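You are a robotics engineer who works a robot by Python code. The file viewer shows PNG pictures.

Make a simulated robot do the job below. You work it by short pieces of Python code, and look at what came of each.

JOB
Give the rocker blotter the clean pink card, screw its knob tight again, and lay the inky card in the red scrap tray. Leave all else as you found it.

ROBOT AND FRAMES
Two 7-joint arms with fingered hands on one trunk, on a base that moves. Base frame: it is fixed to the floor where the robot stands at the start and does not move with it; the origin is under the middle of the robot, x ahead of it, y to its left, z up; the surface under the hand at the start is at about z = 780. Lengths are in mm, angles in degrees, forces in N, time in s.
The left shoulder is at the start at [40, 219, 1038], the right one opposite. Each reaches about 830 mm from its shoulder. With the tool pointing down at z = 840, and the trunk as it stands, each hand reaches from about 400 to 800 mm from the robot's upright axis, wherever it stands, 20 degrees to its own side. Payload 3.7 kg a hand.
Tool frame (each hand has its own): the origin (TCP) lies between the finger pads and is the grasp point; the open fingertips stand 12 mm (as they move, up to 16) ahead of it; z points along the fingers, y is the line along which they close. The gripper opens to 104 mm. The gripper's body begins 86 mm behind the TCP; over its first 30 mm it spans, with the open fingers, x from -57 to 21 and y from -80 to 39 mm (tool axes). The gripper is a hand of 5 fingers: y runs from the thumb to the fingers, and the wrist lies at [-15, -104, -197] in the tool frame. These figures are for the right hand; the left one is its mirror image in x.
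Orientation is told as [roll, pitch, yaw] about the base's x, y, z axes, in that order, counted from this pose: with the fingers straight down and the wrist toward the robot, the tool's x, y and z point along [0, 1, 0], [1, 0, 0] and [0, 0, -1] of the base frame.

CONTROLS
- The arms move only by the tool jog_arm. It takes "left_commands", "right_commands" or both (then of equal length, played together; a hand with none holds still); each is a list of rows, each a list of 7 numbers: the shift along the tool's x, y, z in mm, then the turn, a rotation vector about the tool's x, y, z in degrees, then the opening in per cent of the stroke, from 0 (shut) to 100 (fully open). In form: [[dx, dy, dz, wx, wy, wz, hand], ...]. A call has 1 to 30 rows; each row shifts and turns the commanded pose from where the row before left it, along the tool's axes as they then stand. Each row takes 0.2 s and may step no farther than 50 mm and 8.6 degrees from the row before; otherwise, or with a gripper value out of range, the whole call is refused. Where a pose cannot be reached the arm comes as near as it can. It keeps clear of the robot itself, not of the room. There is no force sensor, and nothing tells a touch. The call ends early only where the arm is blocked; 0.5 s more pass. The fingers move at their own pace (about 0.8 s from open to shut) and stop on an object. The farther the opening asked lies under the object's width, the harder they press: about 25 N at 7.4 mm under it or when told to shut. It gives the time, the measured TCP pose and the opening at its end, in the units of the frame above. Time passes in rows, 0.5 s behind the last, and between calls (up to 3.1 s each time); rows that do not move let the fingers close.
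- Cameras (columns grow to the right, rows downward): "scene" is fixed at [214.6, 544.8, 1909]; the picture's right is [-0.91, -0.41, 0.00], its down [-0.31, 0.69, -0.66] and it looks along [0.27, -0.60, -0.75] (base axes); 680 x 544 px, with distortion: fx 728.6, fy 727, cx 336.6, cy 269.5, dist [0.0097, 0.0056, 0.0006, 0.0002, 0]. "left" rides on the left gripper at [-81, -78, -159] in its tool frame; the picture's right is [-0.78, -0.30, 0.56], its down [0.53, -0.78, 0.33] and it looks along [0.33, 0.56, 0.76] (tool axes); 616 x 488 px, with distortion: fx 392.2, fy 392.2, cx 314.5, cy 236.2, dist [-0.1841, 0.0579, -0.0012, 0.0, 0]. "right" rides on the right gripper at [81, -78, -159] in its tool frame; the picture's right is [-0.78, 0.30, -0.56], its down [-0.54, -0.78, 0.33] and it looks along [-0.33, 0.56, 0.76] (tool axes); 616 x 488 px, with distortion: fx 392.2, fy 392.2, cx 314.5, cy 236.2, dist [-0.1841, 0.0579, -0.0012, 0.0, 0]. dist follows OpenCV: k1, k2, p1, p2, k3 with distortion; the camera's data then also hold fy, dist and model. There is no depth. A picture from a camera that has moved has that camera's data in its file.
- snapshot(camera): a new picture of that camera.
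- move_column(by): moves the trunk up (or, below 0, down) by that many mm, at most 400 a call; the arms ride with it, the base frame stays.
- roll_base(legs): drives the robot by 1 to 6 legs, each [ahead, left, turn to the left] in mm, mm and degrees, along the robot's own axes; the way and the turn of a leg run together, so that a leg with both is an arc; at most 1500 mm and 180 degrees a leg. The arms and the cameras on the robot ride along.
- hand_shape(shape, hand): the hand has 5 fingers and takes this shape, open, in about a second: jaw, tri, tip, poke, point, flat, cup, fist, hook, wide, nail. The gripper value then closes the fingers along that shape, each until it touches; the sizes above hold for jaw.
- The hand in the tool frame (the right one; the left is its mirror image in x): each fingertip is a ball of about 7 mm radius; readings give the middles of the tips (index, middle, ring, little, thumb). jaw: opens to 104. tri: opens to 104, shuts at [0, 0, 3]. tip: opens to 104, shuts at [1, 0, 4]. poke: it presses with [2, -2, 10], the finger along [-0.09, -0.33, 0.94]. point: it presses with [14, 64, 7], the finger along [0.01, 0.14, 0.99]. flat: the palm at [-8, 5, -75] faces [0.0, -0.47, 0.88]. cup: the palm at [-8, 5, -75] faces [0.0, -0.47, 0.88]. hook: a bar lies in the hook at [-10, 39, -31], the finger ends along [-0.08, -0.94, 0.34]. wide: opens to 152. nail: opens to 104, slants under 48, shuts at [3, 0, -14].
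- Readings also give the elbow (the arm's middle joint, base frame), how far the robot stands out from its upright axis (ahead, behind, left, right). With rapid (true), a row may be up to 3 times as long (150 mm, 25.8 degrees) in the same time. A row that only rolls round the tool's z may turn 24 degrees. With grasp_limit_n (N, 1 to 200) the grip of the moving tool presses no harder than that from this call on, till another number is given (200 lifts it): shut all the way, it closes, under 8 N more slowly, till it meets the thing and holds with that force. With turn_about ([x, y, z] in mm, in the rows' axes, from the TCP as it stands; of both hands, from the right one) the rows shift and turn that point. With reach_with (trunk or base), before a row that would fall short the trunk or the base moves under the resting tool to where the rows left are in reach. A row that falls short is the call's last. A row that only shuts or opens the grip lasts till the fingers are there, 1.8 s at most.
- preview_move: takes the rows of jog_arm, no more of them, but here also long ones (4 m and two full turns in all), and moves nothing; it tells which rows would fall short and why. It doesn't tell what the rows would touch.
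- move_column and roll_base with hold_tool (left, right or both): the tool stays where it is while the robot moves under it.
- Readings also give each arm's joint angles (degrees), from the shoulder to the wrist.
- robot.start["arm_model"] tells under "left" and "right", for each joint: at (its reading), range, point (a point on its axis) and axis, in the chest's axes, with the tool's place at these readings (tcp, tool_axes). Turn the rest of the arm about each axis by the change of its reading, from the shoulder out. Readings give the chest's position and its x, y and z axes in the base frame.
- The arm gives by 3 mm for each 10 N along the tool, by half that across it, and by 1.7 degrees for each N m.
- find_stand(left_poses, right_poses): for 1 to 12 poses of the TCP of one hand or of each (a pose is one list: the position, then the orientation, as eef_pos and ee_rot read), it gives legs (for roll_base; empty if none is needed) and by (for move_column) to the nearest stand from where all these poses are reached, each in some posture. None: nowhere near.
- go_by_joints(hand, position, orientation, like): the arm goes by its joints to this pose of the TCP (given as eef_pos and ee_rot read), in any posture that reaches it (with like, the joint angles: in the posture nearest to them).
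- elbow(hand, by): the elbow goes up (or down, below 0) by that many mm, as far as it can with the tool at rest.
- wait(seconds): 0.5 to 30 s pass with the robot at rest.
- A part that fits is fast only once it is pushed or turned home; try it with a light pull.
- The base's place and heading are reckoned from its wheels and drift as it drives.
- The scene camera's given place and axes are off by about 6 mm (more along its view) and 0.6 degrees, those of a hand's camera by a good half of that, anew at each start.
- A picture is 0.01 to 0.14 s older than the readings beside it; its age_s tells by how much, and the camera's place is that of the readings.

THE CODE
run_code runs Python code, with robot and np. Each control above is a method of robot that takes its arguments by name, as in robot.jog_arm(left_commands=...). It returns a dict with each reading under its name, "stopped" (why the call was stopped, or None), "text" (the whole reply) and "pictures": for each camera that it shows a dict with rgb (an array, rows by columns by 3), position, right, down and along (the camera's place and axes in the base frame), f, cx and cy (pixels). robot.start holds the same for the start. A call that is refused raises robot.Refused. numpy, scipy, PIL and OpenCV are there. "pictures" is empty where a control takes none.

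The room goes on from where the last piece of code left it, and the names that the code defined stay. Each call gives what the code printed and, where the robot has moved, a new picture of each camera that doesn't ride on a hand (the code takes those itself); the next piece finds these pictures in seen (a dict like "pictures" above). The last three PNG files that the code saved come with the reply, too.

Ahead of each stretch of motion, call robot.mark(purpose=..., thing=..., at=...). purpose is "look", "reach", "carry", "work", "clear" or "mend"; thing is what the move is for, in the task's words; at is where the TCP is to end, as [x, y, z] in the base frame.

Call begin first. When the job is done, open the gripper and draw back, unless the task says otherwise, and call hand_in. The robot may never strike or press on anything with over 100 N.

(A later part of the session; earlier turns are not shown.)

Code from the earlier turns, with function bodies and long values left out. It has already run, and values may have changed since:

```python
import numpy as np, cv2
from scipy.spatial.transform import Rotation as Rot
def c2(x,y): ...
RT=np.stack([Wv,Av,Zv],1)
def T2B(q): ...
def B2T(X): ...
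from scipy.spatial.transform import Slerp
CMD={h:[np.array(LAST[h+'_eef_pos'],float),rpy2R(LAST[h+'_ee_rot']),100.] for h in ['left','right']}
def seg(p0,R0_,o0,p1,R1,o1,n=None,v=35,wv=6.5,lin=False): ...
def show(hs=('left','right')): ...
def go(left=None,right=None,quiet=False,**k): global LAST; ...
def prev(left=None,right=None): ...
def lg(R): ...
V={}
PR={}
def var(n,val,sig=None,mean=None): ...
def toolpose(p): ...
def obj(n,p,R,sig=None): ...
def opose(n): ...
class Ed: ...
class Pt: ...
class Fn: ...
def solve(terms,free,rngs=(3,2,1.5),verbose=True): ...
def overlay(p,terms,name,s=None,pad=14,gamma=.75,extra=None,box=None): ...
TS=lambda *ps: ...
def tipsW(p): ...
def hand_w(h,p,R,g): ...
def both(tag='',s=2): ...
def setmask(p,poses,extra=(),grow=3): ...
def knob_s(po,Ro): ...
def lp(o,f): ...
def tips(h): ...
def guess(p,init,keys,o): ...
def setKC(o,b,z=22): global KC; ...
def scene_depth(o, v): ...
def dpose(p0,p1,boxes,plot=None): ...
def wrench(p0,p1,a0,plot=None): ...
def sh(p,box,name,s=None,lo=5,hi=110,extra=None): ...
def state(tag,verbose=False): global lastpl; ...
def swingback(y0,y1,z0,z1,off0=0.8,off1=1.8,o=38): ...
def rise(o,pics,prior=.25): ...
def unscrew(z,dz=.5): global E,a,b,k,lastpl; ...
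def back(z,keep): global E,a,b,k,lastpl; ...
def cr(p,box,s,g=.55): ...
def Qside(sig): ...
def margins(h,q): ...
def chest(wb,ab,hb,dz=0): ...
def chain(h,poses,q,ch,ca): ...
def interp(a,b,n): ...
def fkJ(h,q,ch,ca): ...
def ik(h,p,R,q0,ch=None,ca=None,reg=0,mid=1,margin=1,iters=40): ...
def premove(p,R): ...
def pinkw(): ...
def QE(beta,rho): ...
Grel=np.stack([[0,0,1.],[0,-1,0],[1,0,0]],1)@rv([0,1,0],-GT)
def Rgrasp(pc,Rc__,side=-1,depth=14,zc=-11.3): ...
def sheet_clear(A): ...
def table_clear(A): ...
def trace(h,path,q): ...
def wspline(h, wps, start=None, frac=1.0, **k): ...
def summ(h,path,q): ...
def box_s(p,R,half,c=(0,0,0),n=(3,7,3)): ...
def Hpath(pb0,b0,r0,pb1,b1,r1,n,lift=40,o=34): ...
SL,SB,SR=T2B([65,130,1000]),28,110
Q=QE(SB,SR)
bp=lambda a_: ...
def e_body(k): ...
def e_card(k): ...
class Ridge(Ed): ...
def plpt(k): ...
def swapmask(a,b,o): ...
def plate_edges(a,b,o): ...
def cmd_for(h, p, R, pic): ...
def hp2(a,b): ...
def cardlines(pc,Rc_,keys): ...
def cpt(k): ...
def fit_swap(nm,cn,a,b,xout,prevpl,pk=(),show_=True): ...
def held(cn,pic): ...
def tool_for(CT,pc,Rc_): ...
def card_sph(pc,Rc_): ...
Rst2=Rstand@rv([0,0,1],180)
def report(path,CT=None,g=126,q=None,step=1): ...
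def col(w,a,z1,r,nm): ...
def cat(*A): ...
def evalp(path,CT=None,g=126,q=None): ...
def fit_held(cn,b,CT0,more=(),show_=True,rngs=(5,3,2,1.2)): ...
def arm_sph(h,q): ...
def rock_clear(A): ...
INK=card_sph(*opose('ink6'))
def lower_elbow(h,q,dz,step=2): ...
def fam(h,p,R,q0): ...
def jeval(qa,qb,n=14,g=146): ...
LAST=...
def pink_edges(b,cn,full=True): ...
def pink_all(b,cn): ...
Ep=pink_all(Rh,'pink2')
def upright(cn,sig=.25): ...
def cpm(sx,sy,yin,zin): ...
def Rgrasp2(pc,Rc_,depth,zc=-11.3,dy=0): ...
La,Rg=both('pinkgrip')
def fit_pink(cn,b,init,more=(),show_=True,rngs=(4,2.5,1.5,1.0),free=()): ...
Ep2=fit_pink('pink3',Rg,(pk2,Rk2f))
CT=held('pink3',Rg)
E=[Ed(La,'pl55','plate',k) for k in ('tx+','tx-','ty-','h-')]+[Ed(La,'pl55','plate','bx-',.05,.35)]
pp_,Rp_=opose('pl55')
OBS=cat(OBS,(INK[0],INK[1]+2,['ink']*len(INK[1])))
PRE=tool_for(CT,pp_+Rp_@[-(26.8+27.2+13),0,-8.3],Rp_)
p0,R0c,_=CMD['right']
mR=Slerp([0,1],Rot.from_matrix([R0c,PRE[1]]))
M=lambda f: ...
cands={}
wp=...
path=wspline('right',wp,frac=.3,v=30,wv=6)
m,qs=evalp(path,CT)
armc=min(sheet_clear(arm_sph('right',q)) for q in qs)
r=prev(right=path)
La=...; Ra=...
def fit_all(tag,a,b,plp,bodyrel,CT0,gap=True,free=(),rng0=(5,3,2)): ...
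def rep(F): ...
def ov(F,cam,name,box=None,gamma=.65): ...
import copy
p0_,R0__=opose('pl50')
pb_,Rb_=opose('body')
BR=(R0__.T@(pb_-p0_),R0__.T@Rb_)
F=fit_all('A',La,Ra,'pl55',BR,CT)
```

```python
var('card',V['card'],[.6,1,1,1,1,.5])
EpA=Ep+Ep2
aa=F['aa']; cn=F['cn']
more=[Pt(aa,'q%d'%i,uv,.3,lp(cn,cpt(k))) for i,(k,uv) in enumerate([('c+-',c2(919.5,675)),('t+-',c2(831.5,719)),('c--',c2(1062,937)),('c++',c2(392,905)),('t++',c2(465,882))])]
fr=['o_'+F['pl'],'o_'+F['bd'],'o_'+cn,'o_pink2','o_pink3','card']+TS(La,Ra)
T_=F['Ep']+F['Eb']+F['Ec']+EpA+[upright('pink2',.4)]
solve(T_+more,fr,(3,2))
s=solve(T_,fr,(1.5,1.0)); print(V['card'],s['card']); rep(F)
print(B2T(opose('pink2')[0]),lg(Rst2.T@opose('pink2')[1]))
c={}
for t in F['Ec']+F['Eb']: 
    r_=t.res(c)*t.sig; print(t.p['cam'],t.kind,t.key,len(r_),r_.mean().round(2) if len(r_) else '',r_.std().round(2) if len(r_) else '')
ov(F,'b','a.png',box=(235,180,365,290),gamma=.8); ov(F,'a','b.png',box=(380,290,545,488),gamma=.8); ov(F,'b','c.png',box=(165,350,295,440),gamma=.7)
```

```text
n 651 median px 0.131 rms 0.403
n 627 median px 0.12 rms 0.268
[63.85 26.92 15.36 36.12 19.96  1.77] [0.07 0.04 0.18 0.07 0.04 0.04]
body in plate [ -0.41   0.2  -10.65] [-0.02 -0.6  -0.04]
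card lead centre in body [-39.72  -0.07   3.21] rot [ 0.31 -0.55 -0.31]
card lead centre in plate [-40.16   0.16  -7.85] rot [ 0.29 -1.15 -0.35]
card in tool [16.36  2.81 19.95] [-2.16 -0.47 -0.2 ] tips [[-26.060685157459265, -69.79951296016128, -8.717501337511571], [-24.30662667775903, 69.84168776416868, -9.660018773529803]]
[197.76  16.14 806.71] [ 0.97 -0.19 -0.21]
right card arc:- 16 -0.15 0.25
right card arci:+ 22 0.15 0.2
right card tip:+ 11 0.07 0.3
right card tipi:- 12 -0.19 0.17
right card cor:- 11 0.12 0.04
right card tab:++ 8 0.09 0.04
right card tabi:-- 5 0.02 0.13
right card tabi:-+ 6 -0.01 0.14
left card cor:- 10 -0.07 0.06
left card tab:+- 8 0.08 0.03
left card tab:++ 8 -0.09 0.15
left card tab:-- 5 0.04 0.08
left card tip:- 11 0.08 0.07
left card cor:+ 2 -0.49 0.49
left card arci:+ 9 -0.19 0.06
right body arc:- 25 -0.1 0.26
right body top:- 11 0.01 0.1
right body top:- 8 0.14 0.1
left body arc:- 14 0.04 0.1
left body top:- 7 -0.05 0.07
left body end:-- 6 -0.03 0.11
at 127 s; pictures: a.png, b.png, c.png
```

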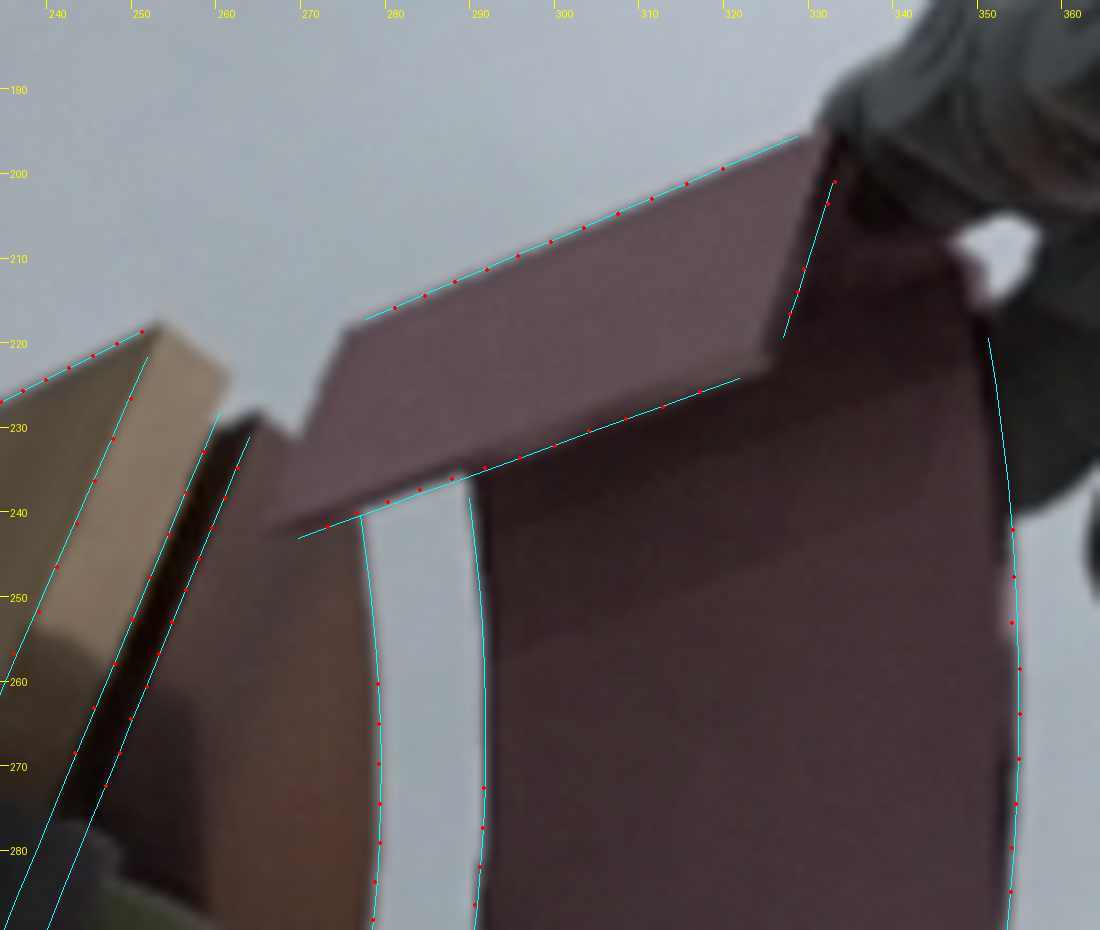

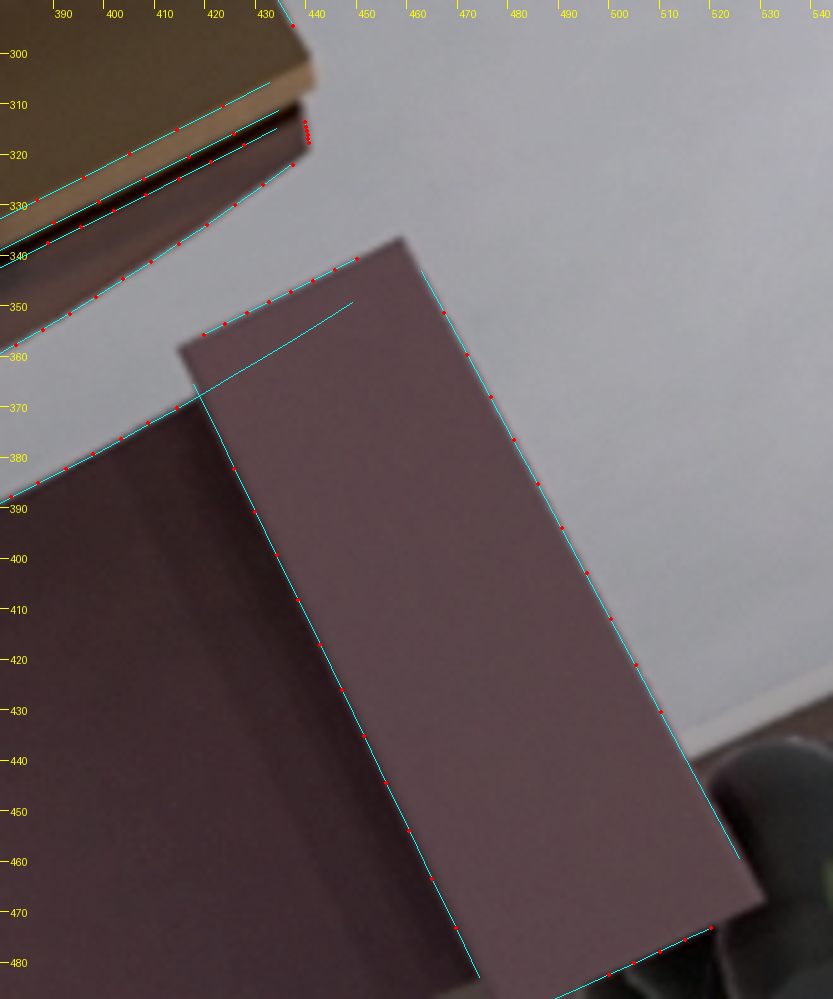

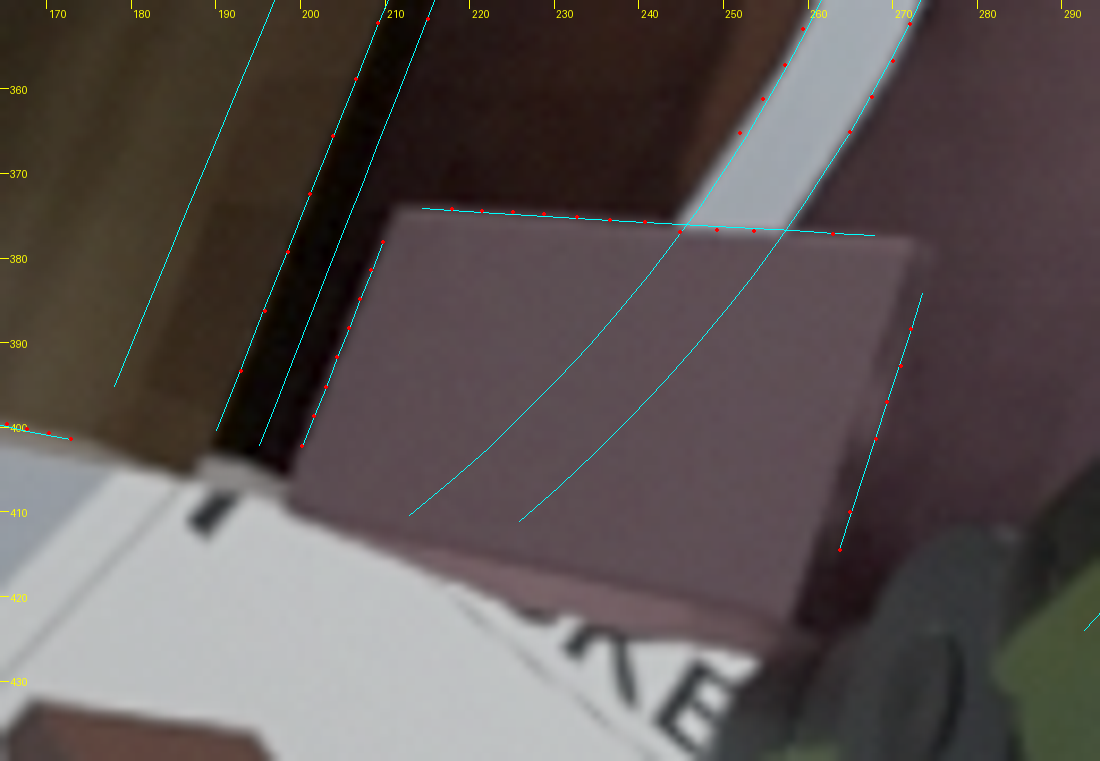

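```python
def bpt(sy): return lambda:[-V['body'][1],sy*V['body'][0],0]
bd=F['bd']; body_old=V['body'].copy(); var('body',body_old,[.5,.01,.5,.3])
PB=[Pt(Ra,'b1',(265.2,228.1),.3,lp(bd,bpt(-1))),Pt(Ra,'b2',(194.6,404.9),.4,lp(bd,bpt(1)))]
s=solve(F['Eb']+PB,['o_'+bd,'body'],(1.5,1.0)); print(V['body'],s['body']); rep(F)
def target(F,gap,zc=-8.4,yc=0.0):
    pp,Rp__=opose(F['pl']); pb,Rb=opose(F['bd']); Rm=Rot.from_matrix([Rp__,Rb]).mean().as_matrix()
    face=(pp+Rp__@[-26.8,0,-7.8]+pb+Rb@[-26.8,0,0])/2   # middle of the slot's mouth
    lead=face+Rm@[-gap,yc,V['card'][5]/2-.05]
    return lead-Rm[:,0]*V['card'][1],Rm
def misal(F):
    pt,Rt=target(F,0); pc,Rc_=opose(F['cn']); hw=V['card'][1]
    d=Rt.T@(pc+Rc_[:,0]*hw-pt-Rt[:,0]*hw); print('lead off',d,'rot',lg(Rt.T@Rc_)); return d
misal(F)
CT=held(F['cn'],Ra)
N1=cmd_for('right',*tool_for(CT,*target(F,2.5)),Ra); NE=cmd_for('right',*tool_for(CT,*target(F,-53.7)),Ra)
path=seg(*CMD['right'],*N1,72,n=2)+seg(*N1,72,*NE,72,n=7,lin=True)
for (q,e) in trace('right',path,LAST['right_joint angles']): print(q.round(1))
print(B2T(np.array(LAST['right_elbow'])))
for d,q in lower_elbow('right',LAST['right_joint angles'],120,3)[::6]: print(round(d),q.round(0))
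```

```text
n 75 median px 0.082 rms 0.141
[61.46 26.8  10.64 30.88] [0.12 0.01 0.34 0.12]
body in plate [ -0.29  -0.34 -10.84] [-0.16 -0.44 -0.18]
card lead centre in body [-39.85   0.37   3.3 ] rot [ 0.45 -0.71 -0.18]
card lead centre in plate [-40.16   0.16  -7.85] rot [ 0.29 -1.15 -0.35]
card in tool [16.36  2.81 19.95] [-2.16 -0.47 -0.2 ] tips [[-26.060685157459265, -69.79951296016128, -8.717501337511571], [-24.30662667775903, 69.84168776416868, -9.660018773529803]]
lead off [-13.21   0.27   0.79] rot [ 0.37 -0.93 -0.26]
[  -1.     0.2   -6.5  133.5 -121.3   11.4  106.3]
[  -0.5   -2.9   -5.3  132.5 -116.7   13.7   99.6]
[   0.8   -3.7   -5.2  131.  -115.5   14.    97.9]
[   2.1   -3.9   -5.4  129.5 -115.1   13.8   97.2]
[   3.3   -3.9   -5.6  127.9 -114.7   13.3   96.7]
[   4.6   -3.8   -5.9  126.3 -114.2   12.8   96.2]
[   5.9   -3.7   -6.2  124.7 -113.7   12.2   95.5]
[   7.1   -3.5   -6.6  123.1 -112.9   11.6   94.8]
[   8.4   -3.3   -7.   121.4 -112.    10.9   94. ]
[-388.97 -127.08  725.7 ]
0 [  -1.    6.   -9.  134. -143.    7.  131.]
1 [  -1.    8.  -10.  134. -156.    6.  144.]
at 127 s; pictures: none, as the robot has not moved
```

```python
BR=(opose(F['pl'])[1].T@(opose(F['bd'])[0]-opose(F['pl'])[0]),opose(F['pl'])[1].T@opose(F['bd'])[1])
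robot.mark(purpose='work',thing='pink card onto the rocker blotter',at=NE[0].tolist())
go(right=seg(*CMD['right'],*N1,72,n=3)); print(tips('right'))
La,Ra=both('pre2')
```

```text
right T [   0.53   83.64 1005.6 ] err [0.37 1.11 1.19] rot err [-0.29 -0.08 -0.05] open 117.3 q [0.5, 4.0, -9.7, 132.8, -142.1, 7.8, 127.5]
[[  5.6  72.8  -4.8]
 [-10.9  61.    1.4]
 [-27.5  61.3  -0.3]
 [-43.2  57.5 -19.3]
 [  0.9 -66.9  -2. ]]
at 128 s; pictures: scene, l.png, r.png
```

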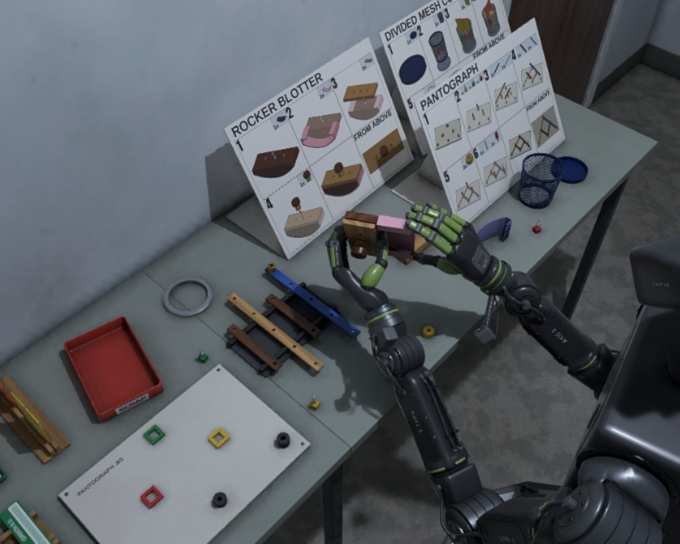

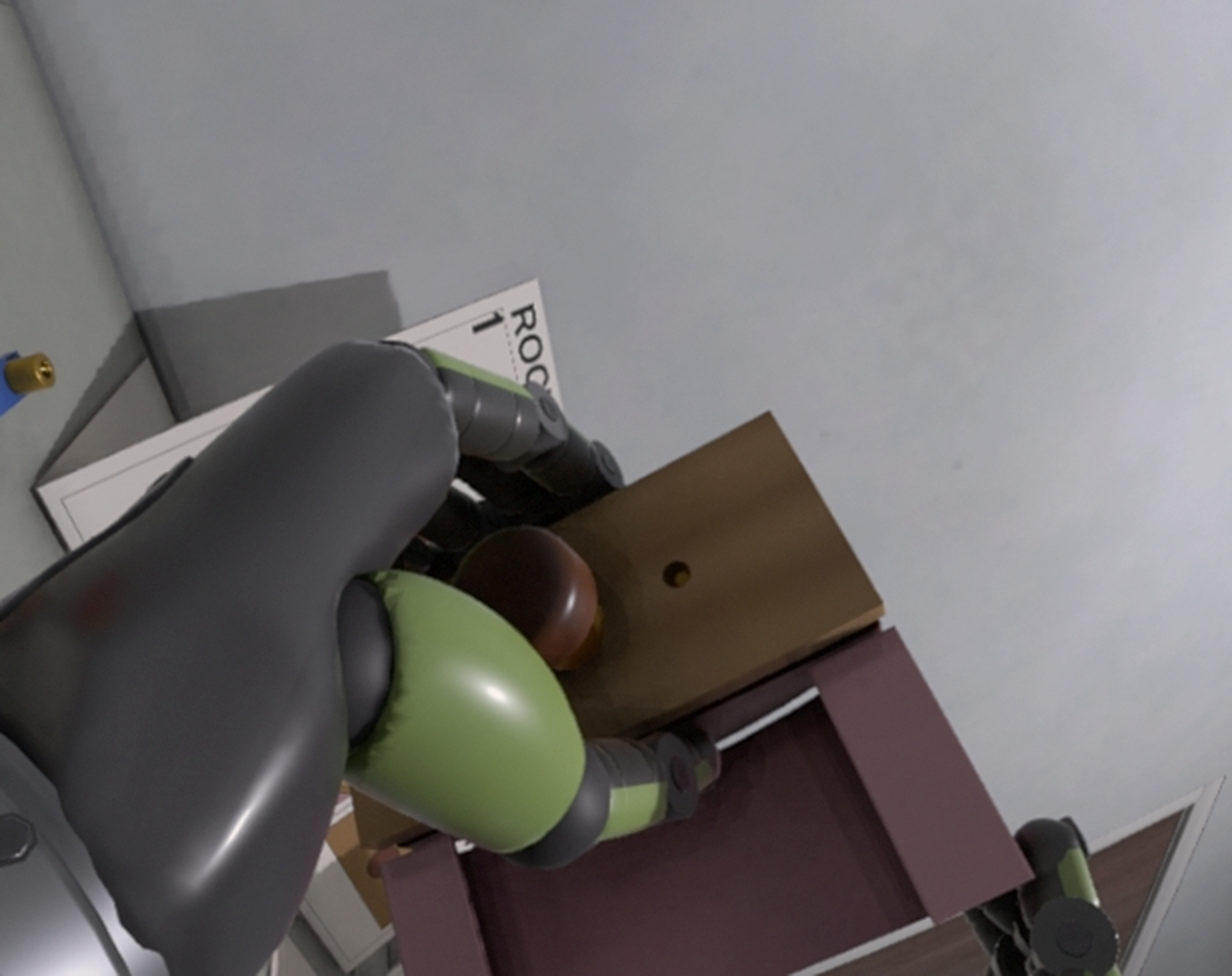

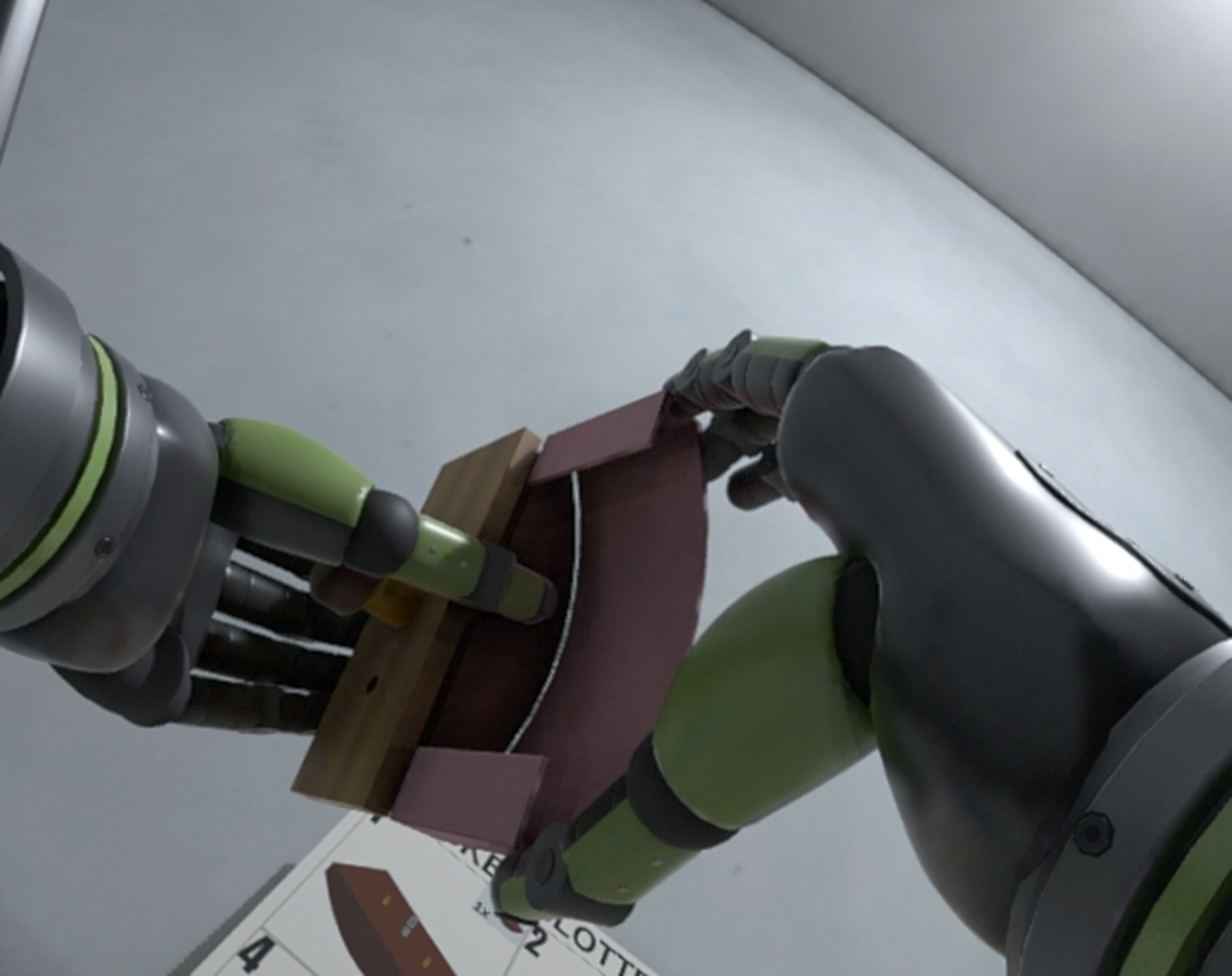

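```python
def fit_close(tag,a,b,plp,CT0,xin=-2.5,rng0=(5,3,2)):
    pl,bd,cn='pl'+tag,'bd'+tag,'cd'+tag
    obj(pl,*opose(plp),[4]*3+[3]*3); swapmask(a,b,pl)
    Ep=[Ed(a,pl,'plate',k) for k in ('tx+','h-')]+[Ed(a,pl,'plate','ty-',.05 if xin<0 else .8,1)]+[Ed(b,pl,'plate',k) for k in ('ty-','ty+','h+')]+[Ed(b,pl,'plate','tx-',.02,.25),Ed(b,pl,'plate','tx+',.62,1),Ed(b,pl,'plate','tx+',0,.2),Ed(b,pl,'plate','bx-',.17,.3),Ed(b,pl,'plate','bx-',.55,.8),Ed(a,pl,'plate','bx-',.17,.36)]
    solve(Ep,['o_'+pl]+TS(a,b),rng0,verbose=False)
    p_,R_=opose(pl); obj(bd,p_+R_@BR[0],R_@BR[1],[.15]*6)
    Eb=[Ed(b,bd,'body','arc:-',.15,.72),Ed(a,bd,'body','arc:-',.12,.34)] if xin<-1 else []
    tp,tR=toolpose(b); obj(cn,tp+tR@CT0[0],tR@CT0[1],[5]*3+[5]*3)
    bb=dict(b); bb.pop('mask'); aa=dict(a); aa.pop('mask')
    f=1-max(0,xin)/53.8
    Ec=[Ed(bb,cn,'card','arc:-',.1,.5),Ed(bb,cn,'card','tip:+',.08,.92*f),Ed(bb,cn,'card','tipi:-',.08,.92*f),Ed(bb,cn,'card','cor:-',.15,.9*f),Ed(bb,cn,'card','tabi:--'),Ed(bb,cn,'card','tabi:-+')]
    if xin<-1: Ec+=[Ed(bb,cn,'card','arci:+',.18,.72),Ed(bb,cn,'card','tab:++')]
    solve(Ec,['o_'+cn],rng0,verbose=False)
    Ec+=[Ed(aa,cn,'card','cor:-',.2,.95*f),Ed(aa,cn,'card','tab:--'),Ed(aa,cn,'card','tip:-',.05,.85*f),Ed(aa,cn,'card','cor:+',.55,.95*f),Ed(aa,cn,'card','arc:-',.15,.3)]
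    if xin<-1: Ec+=[Ed(aa,cn,'card','tab:+-'),Ed(aa,cn,'card','tab:++'),Ed(aa,cn,'card','arci:+',.15,.34)]
    tie=Fn(lambda:np.r_[opose(pl)[1].T@(opose(bd)[0]-opose(pl)[0])-BR[0],lg((opose(pl)[1]@BR[1]).T@opose(bd)[1])]/.12); del PR['o_'+bd]
    sd=solve(Ep+Eb+Ec+[tie],['o_'+pl,'o_'+bd,'o_'+cn]+TS(a,b),(2.5,1.5,1.0,1.0))
    return dict(pl=pl,bd=bd,cn=cn,Ep=Ep,Eb=Eb,Ec=Ec,aa=aa,bb=bb,a=a,b=b,sd=sd)
F2=fit_close('B',La,Ra,F['pl'],CT); rep(F2); misal(F2)
c={}
for t in F2['Ec']+F2['Eb']+F2['Ep']: 
    r_=t.res(c)*t.sig; print(t.p['cam'],t.kind,t.key,len(r_),r_.mean().round(2) if len(r_) else '',r_.std().round(2) if len(r_) else '',end=' | ')
ov(F2,'b','a.png',box=(235,190,325,280),gamma=.8); ov(F2,'a','b.png',box=(380,280,480,370),gamma=.8); ov(F2,'b','c.png',box=(165,350,280,435),gamma=.7)
```

```text
n 295 median px 0.121 rms 0.241
body in plate [ -0.19  -0.33 -10.61] [-0.18 -0.37 -0.18]
card lead centre in body [-29.47   0.05   3.56] rot [ 0.32 -1.05  0.25]
card lead centre in plate [-29.68  -0.17  -7.25] rot [ 0.14 -1.42  0.07]
card in tool [17.43  2.65 19.76] [-1.89 -1.62 -0.11] tips [[-26.342001625552793, -69.93497762974731, -8.956110353471193], [-24.74881730449246, 69.86194638649539, -9.50547299875683]]
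lead off [-2.78 -0.06  1.23] rot [ 0.23 -1.23  0.16]
right card arc:- 16 -0.19 0.28 | right card tip:+ 12 -0.06 0.22 | right card tipi:- 10 -0.18 0.19 | right card cor:- 11 0.07 0.05 | right card tabi:-- 3 0.17 0.24 | right card tabi:-+ 8 -0.01 0.13 | right card arci:+ 22 0.33 0.26 | right card tab:++ 8 0.17 0.08 | left card cor:- 10 -0.06 0.04 | left card tab:-- 8 0.42 0.3 | left card tip:- 11 0.11 0.11 | left card cor:+ 5 0.08 0.44 | left card arc:- 6 -0.2 0.07 | left card tab:+- 7 -0.13 0.07 | left card tab:++ 7 -0.1 0.21 | left card arci:+ 8 -0.12 0.08 | right body arc:- 23 -0.1 0.17 | left body arc:- 8 0.04 0.08 | left plate tx+ 8 0.08 0.05 | left plate h- 12 -0.17 0.22 | left plate ty- 13 0.05 0.04 | right plate ty- 14 -0.03 0.11 | right plate ty+ 13 0.1 0.2 | right plate h+ 12 0.14 0.16 | right plate tx- 7 0.26 0.27 | right plate tx+ 11 0.02 0.22 | right plate tx+ 5 0.02 0.04 | right plate bx- 4 -0.11 0.03 | right plate bx- 8 0.05 0.1 | left plate bx- 5 -0.03 0.08 |
at 128 s; pictures: a.png, b.png, c.png
```

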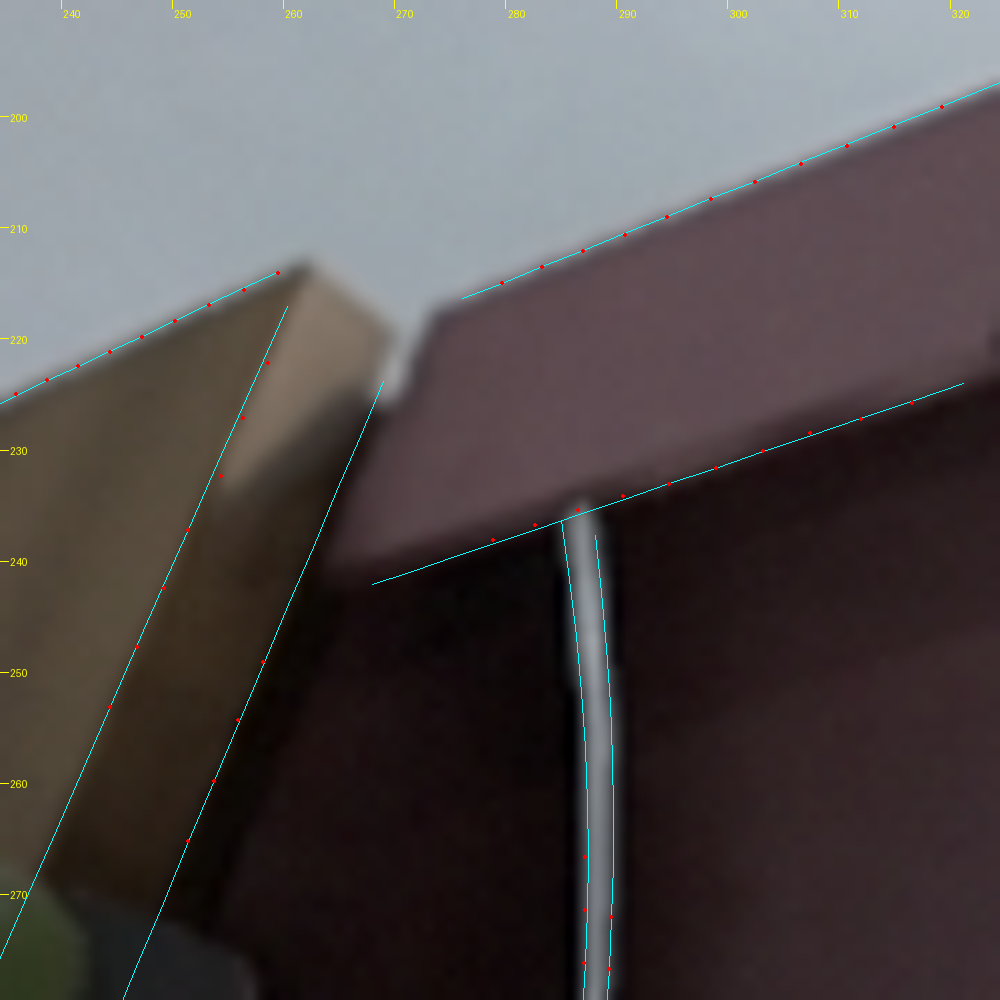

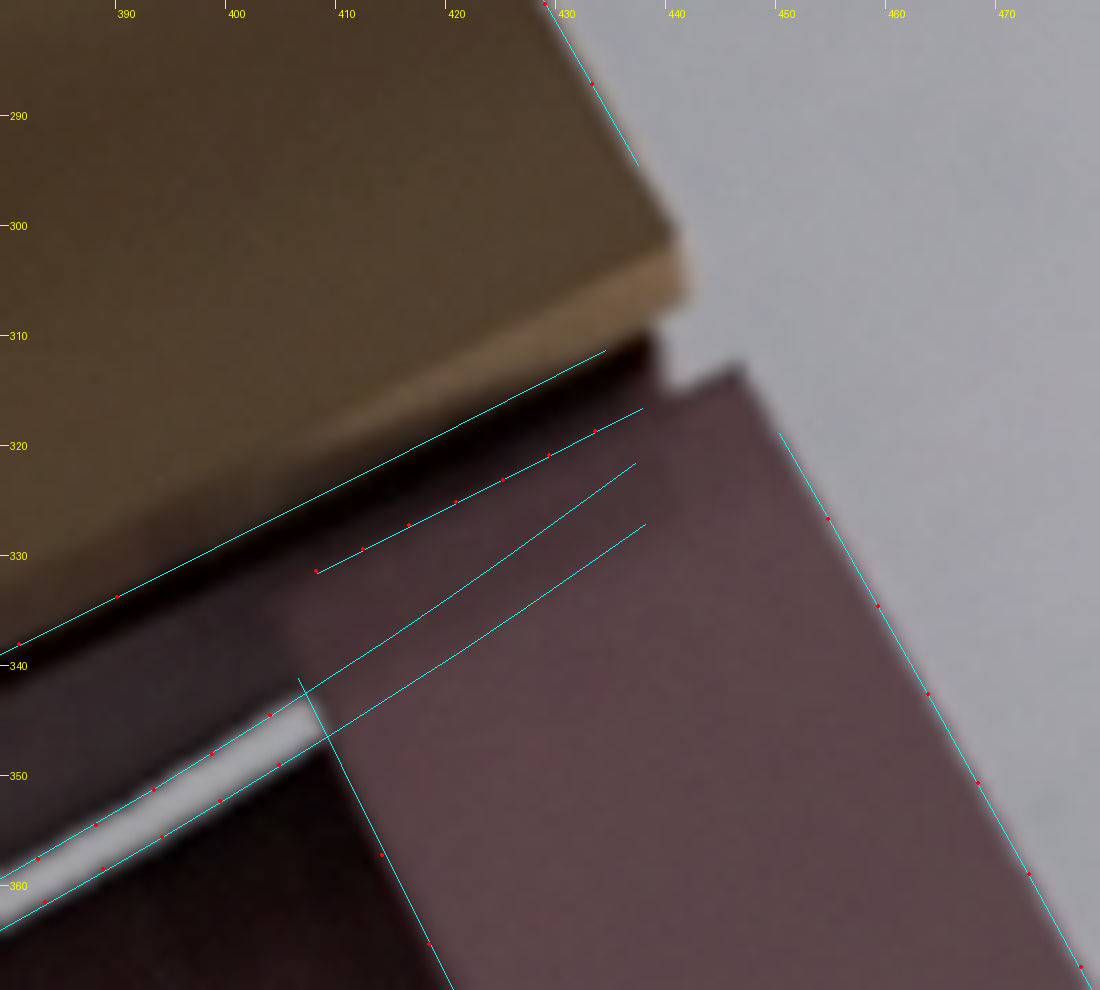

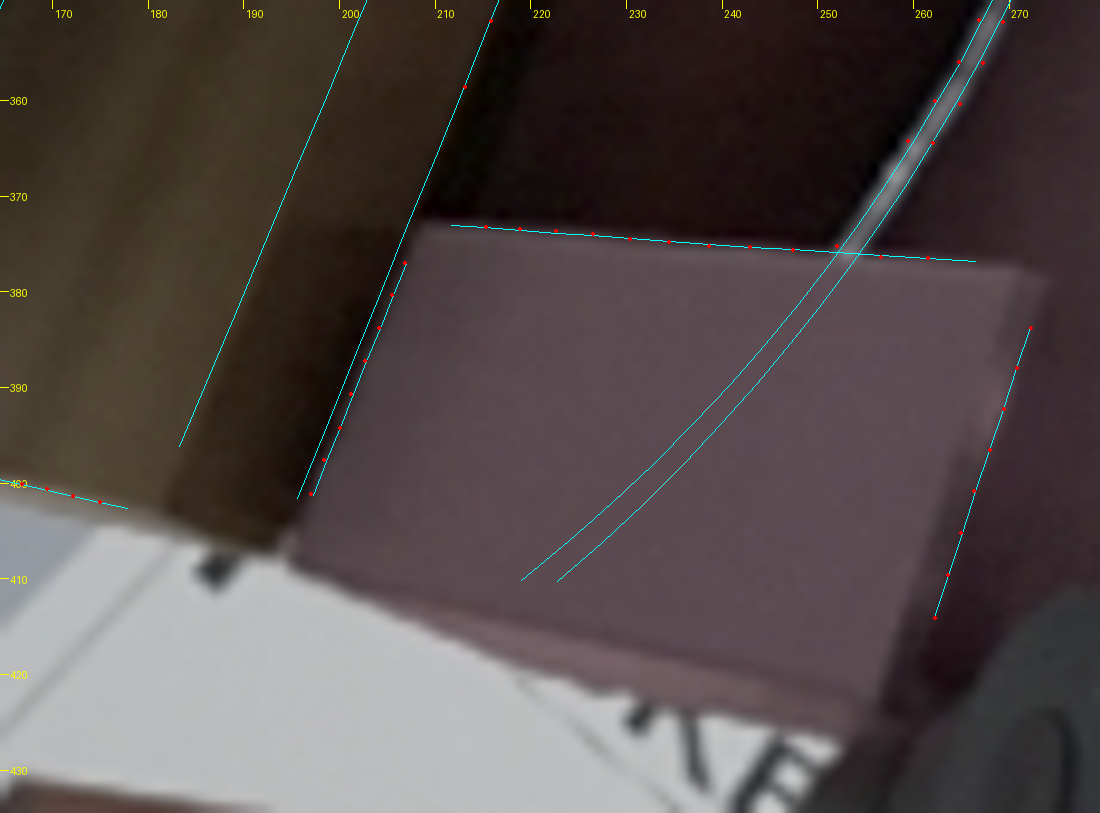

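```python
CT2=held(F2['cn'],Ra)
La2,Ra2=both('pre2b')
print(La.get('age_s'),Ra2['rd'].get('time'),Ra['rd'].get('time'),Ra2['rd']['right_fingertips'],Ra2['rd']['right_opening'])
F3=fit_close('C',La2,Ra2,F2['pl'],CT2); rep(F3); misal(F3)
import os
for f in ('l.png','r.png'): os.remove(f)
```

```text
0.034 None None [[5.6, 72.8, -4.8], [-10.9, 61.0, 1.4], [-27.5, 61.3, -0.3], [-43.2, 57.5, -19.3], [0.9, -66.9, -2.0]] 117.3
n 294 median px 0.145 rms 0.305
body in plate [ -0.18  -0.32 -10.55] [-0.18 -0.35 -0.21]
card lead centre in body [-28.63  -0.29   3.  ] rot [ 0.28 -0.4  -0.39]
card lead centre in plate [-28.84  -0.5   -7.74] rot [ 0.1  -0.76 -0.6 ]
card in tool [17.48  2.69 20.29] [-1.87 -0.96 -0.7 ] tips [[-26.048164078845193, -70.16828338678106, -9.198897188858245], [-25.868494078526798, 69.63754758317458, -9.762231451236913]]
lead off [-1.94 -0.39  0.7 ] rot [ 0.19 -0.58 -0.5 ]
at 128 s; pictures: none, as the robot has not moved
```

```python
def shift(p,q,box):
    x0,y0,x1,y1=box; A=p['rgb'].astype(np.float32).mean(2); B=q['rgb'].astype(np.float32).mean(2)
    w=np.eye(2,3,dtype=np.float32); w[0,2]=8; w[1,2]=8
    cc,w=cv2.findTransformECC(A[y0:y1,x0:x1],B[y0-8:y1+8,x0-8:x1+8],w,cv2.MOTION_TRANSLATION,(3,100,1e-6),None,3)
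    return (w[:,2]-8).round(2)
for nm,p,q,bx in [('R lead top',Ra,Ra2,(271,208,300,240)),('R near top',Ra,Ra2,(305,192,332,228)),('R plate',Ra,Ra2,(215,208,268,245)),('R lead bot',Ra,Ra2,(200,368,240,415)),('R near bot',Ra,Ra2,(245,370,280,420)),('L lead',La,La2,(440,308,465,335)),('L near',La,La2,(450,420,505,465)),('L plate',La,La2,(365,200,410,240)),('L bot',La,La2,(186,425,235,470))]:
    print(nm,shift(p,q,bx))
c={}
for t in F3['Ec']+F3['Eb']+F3['Ep']: 
    r_=t.res(c)*t.sig; print(t.p['cam'],t.kind,t.key,len(r_),r_.mean().round(2) if len(r_) else '',r_.std().round(2) if len(r_) else '',end=' | ')
ov(F3,'a','b.png',box=(180,280,540,488),gamma=.8)
```

```text
R lead top [0.08 0.  ]
R near top [-0.21  0.08]
R plate [-0.01  0.02]
R lead bot [ 0.18 -0.07]
R near bot [0.04 0.  ]
L lead [0.13 0.06]
L near [-0.01 -0.06]
L plate [0.03 0.02]
L bot [0.02 0.25]
right card arc:- 16 0.04 0.27 | right card tip:+ 12 0.01 0.12 | right card tipi:- 10 -0.22 0.22 | right card cor:- 11 0.02 0.11 | right card tabi:-- 3 0.41 0.21 | right card tabi:-+ 6 0.93 0.31 | right card arci:+ 22 -0.07 0.39 | right card tab:++ 8 -0.18 0.05 | left card cor:- 10 -0.02 0.3 | left card tab:-- 8 0.33 0.56 | left card tip:- 11 0.05 0.44 | left card cor:+ 5 0.18 0.5 | left card arc:- 6 -0.11 0.08 | left card tab:+- 7 0.12 0.13 | left card tab:++ 7 -0.0 0.4 | left card arci:+ 8 -0.15 0.18 | right body arc:- 23 -0.13 0.17 | left body arc:- 9 0.08 0.13 | left plate tx+ 8 0.03 0.04 | left plate h- 12 -0.16 0.21 | left plate ty- 13 0.06 0.03 | right plate ty- 14 0.01 0.13 | right plate ty+ 13 0.05 0.19 | right plate h+ 12 0.13 0.12 | right plate tx- 7 0.24 0.24 | right plate tx+ 11 0.05 0.23 | right plate tx+ 5 0.01 0.04 | right plate bx- 4 -0.13 0.06 | right plate bx- 8 0.05 0.11 | left plate bx- 5 -0.0 0.07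 |
at 128 s; pictures: b.png
```

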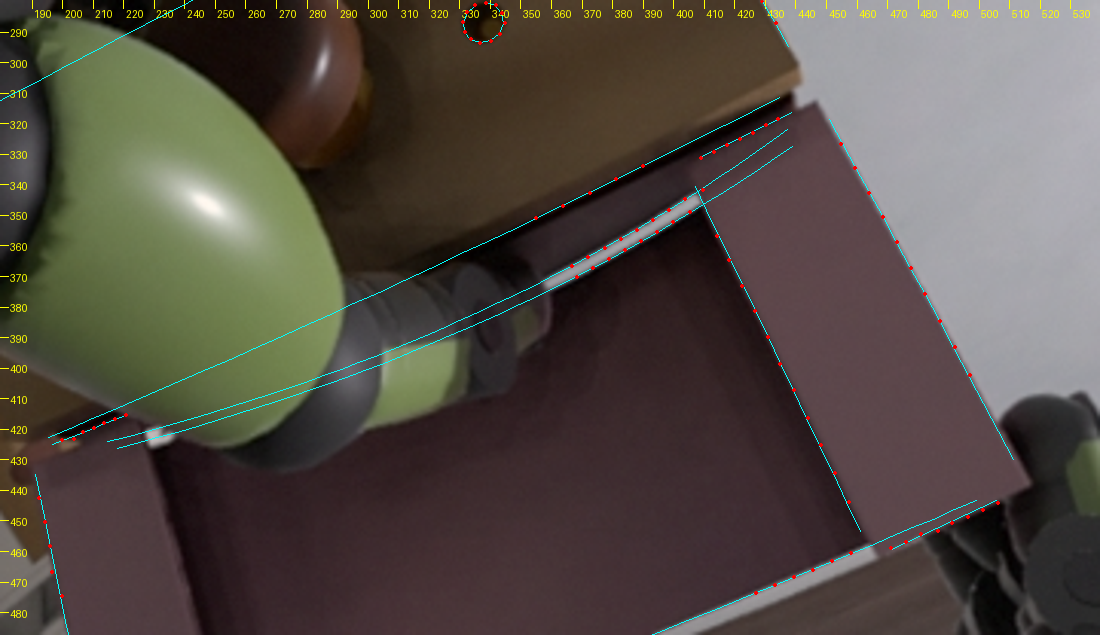

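```python
ov(F2,'a','a.png',box=(175,405,250,460),gamma=.6)
def refit(F,pts=(),drop=(),rngs=(1.5,1.0)):
    pl,bd,cn=F['pl'],F['bd'],F['cn']
    tie=Fn(lambda:np.r_[opose(pl)[1].T@(opose(bd)[0]-opose(pl)[0])-BR[0],lg((opose(pl)[1]@BR[1]).T@opose(bd)[1])]/.12)
    T_=[t for t in F['Ep']+F['Eb']+F['Ec'] if (t.p['cam'],t.kind,t.key) not in drop]
    P_=[Pt(F[c],'q%d'%i,uv,.25,lp(cn,cpt(k))) for i,(c,k,uv) in enumerate(pts)]
    solve(T_+P_+[tie],['o_'+pl,'o_'+bd,'o_'+cn]+TS(F['a'],F['b']),rngs); misal(F)
refit(F2,drop=[('left','card','tab:++')])
refit(F3,drop=[('left','card','tab:++')],rngs=(2.5,1.5,1.0))
for F_ in (F2,F3): refit(F_,drop=[('left','card','tab:++'),('left','card','tab:--'),('right','card','arci:+'),('right','body','arc:-')])
ov(F2,'a','b.png',box=(175,405,250,460),gamma=.6)
```

```text
n 288 median px 0.118 rms 0.242
lead off [-2.66 -0.12  1.15] rot [ 0.18 -1.23  0.05]
n 281 median px 0.113 rms 0.254
lead off [-2.52 -0.17  1.07] rot [ 0.2  -1.03 -0.05]
n 236 median px 0.089 rms 0.189
lead off [-2.76 -0.02  1.52] rot [ 0.23 -1.25  0.08]
n 236 median px 0.09 rms 0.194
lead off [-2.76 -0.03  1.54] rot [ 0.22 -1.23  0.08]
at 128 s; pictures: a.png, b.png
```

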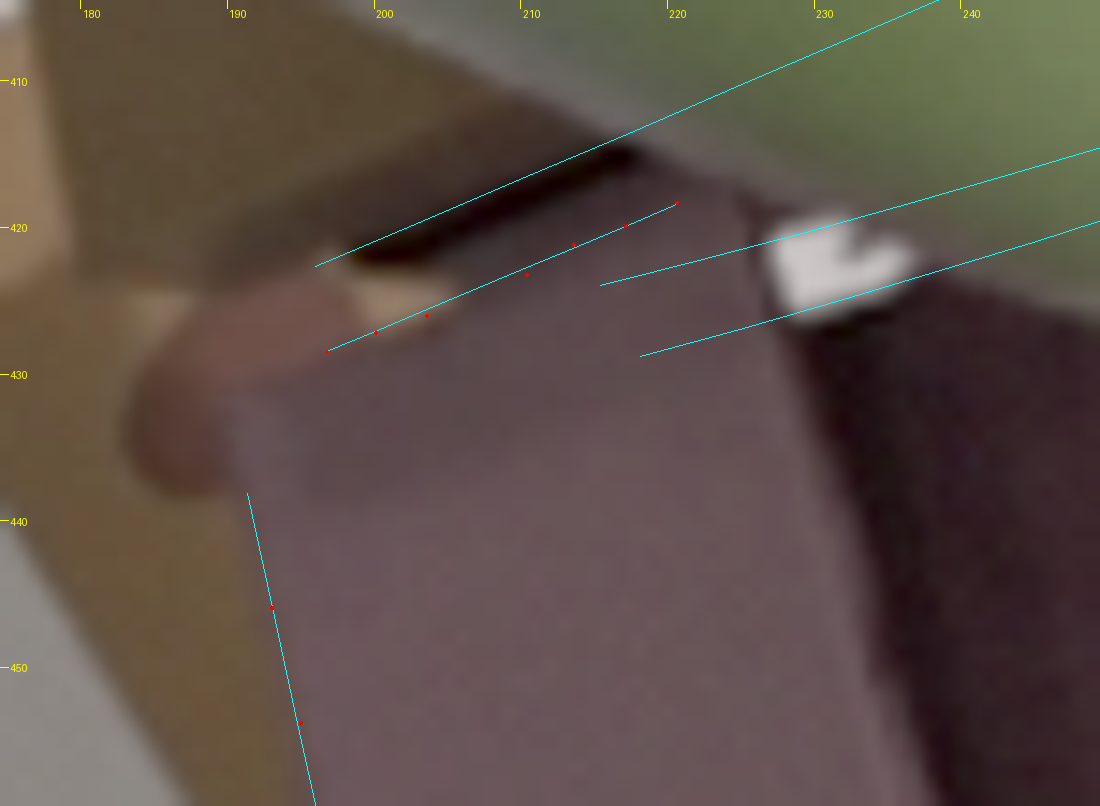

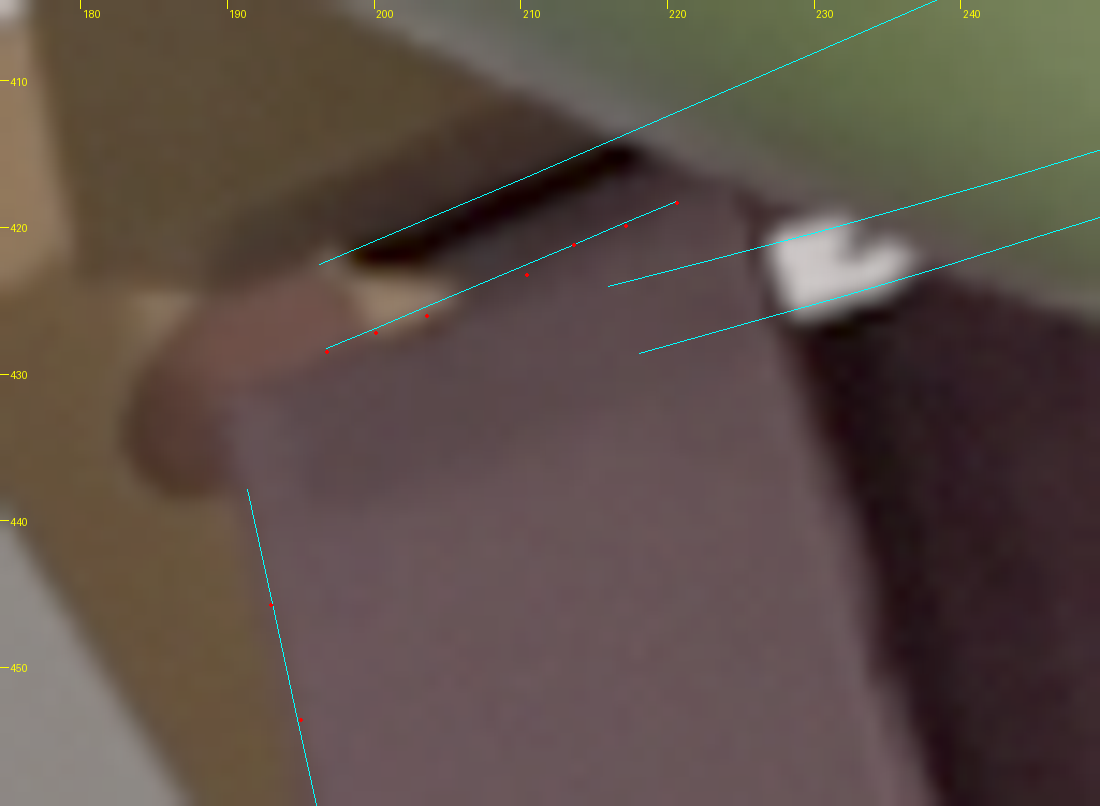

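```python
CT=held(F2['cn'],Ra); pt,Rt=target(F2,1.1)
N2=cmd_for('right',*tool_for(CT,pt+Rt[:,2]*0.1,Rt),Ra)
print(CMD['right'][1].T@(N2[0]-CMD['right'][0]),lg(CMD['right'][1].T@N2[1]))
go(right=seg(*CMD['right'],*N2,72,n=2)); print(tips('right'))
Lb,Rb2_=both('pre3')
print('R lead top',shift(Ra,Rb2_,(274,210,300,238)),'near top',shift(Ra,Rb2_,(305,192,332,228)),'bot',shift(Ra,Rb2_,(215,368,280,420)))
```

```text
[-0.09 -0.02  1.41] [-0.16 -1.25 -0.2 ]
right T [   2.11   82.38 1005.6 ] err [ 0.57 -0.47  1.15] rot err [-0.07 -0.05  0.17] open 117.6 q [0.6, 3.5, -10.0, 132.2, -142.6, 6.6, 126.6]
[[  6.6  72.1  -5. ]
 [-10.   62.3   0.3]
 [-27.5  61.3  -0.3]
 [-43.2  57.5 -19.3]
 [ -0.1 -67.2  -1.3]]
R lead top [ 0.77 -0.04] near top [-0.72 -0.01] bot [-0.14  0.58]
at 128 s; pictures: scene, l.png, r.png
```

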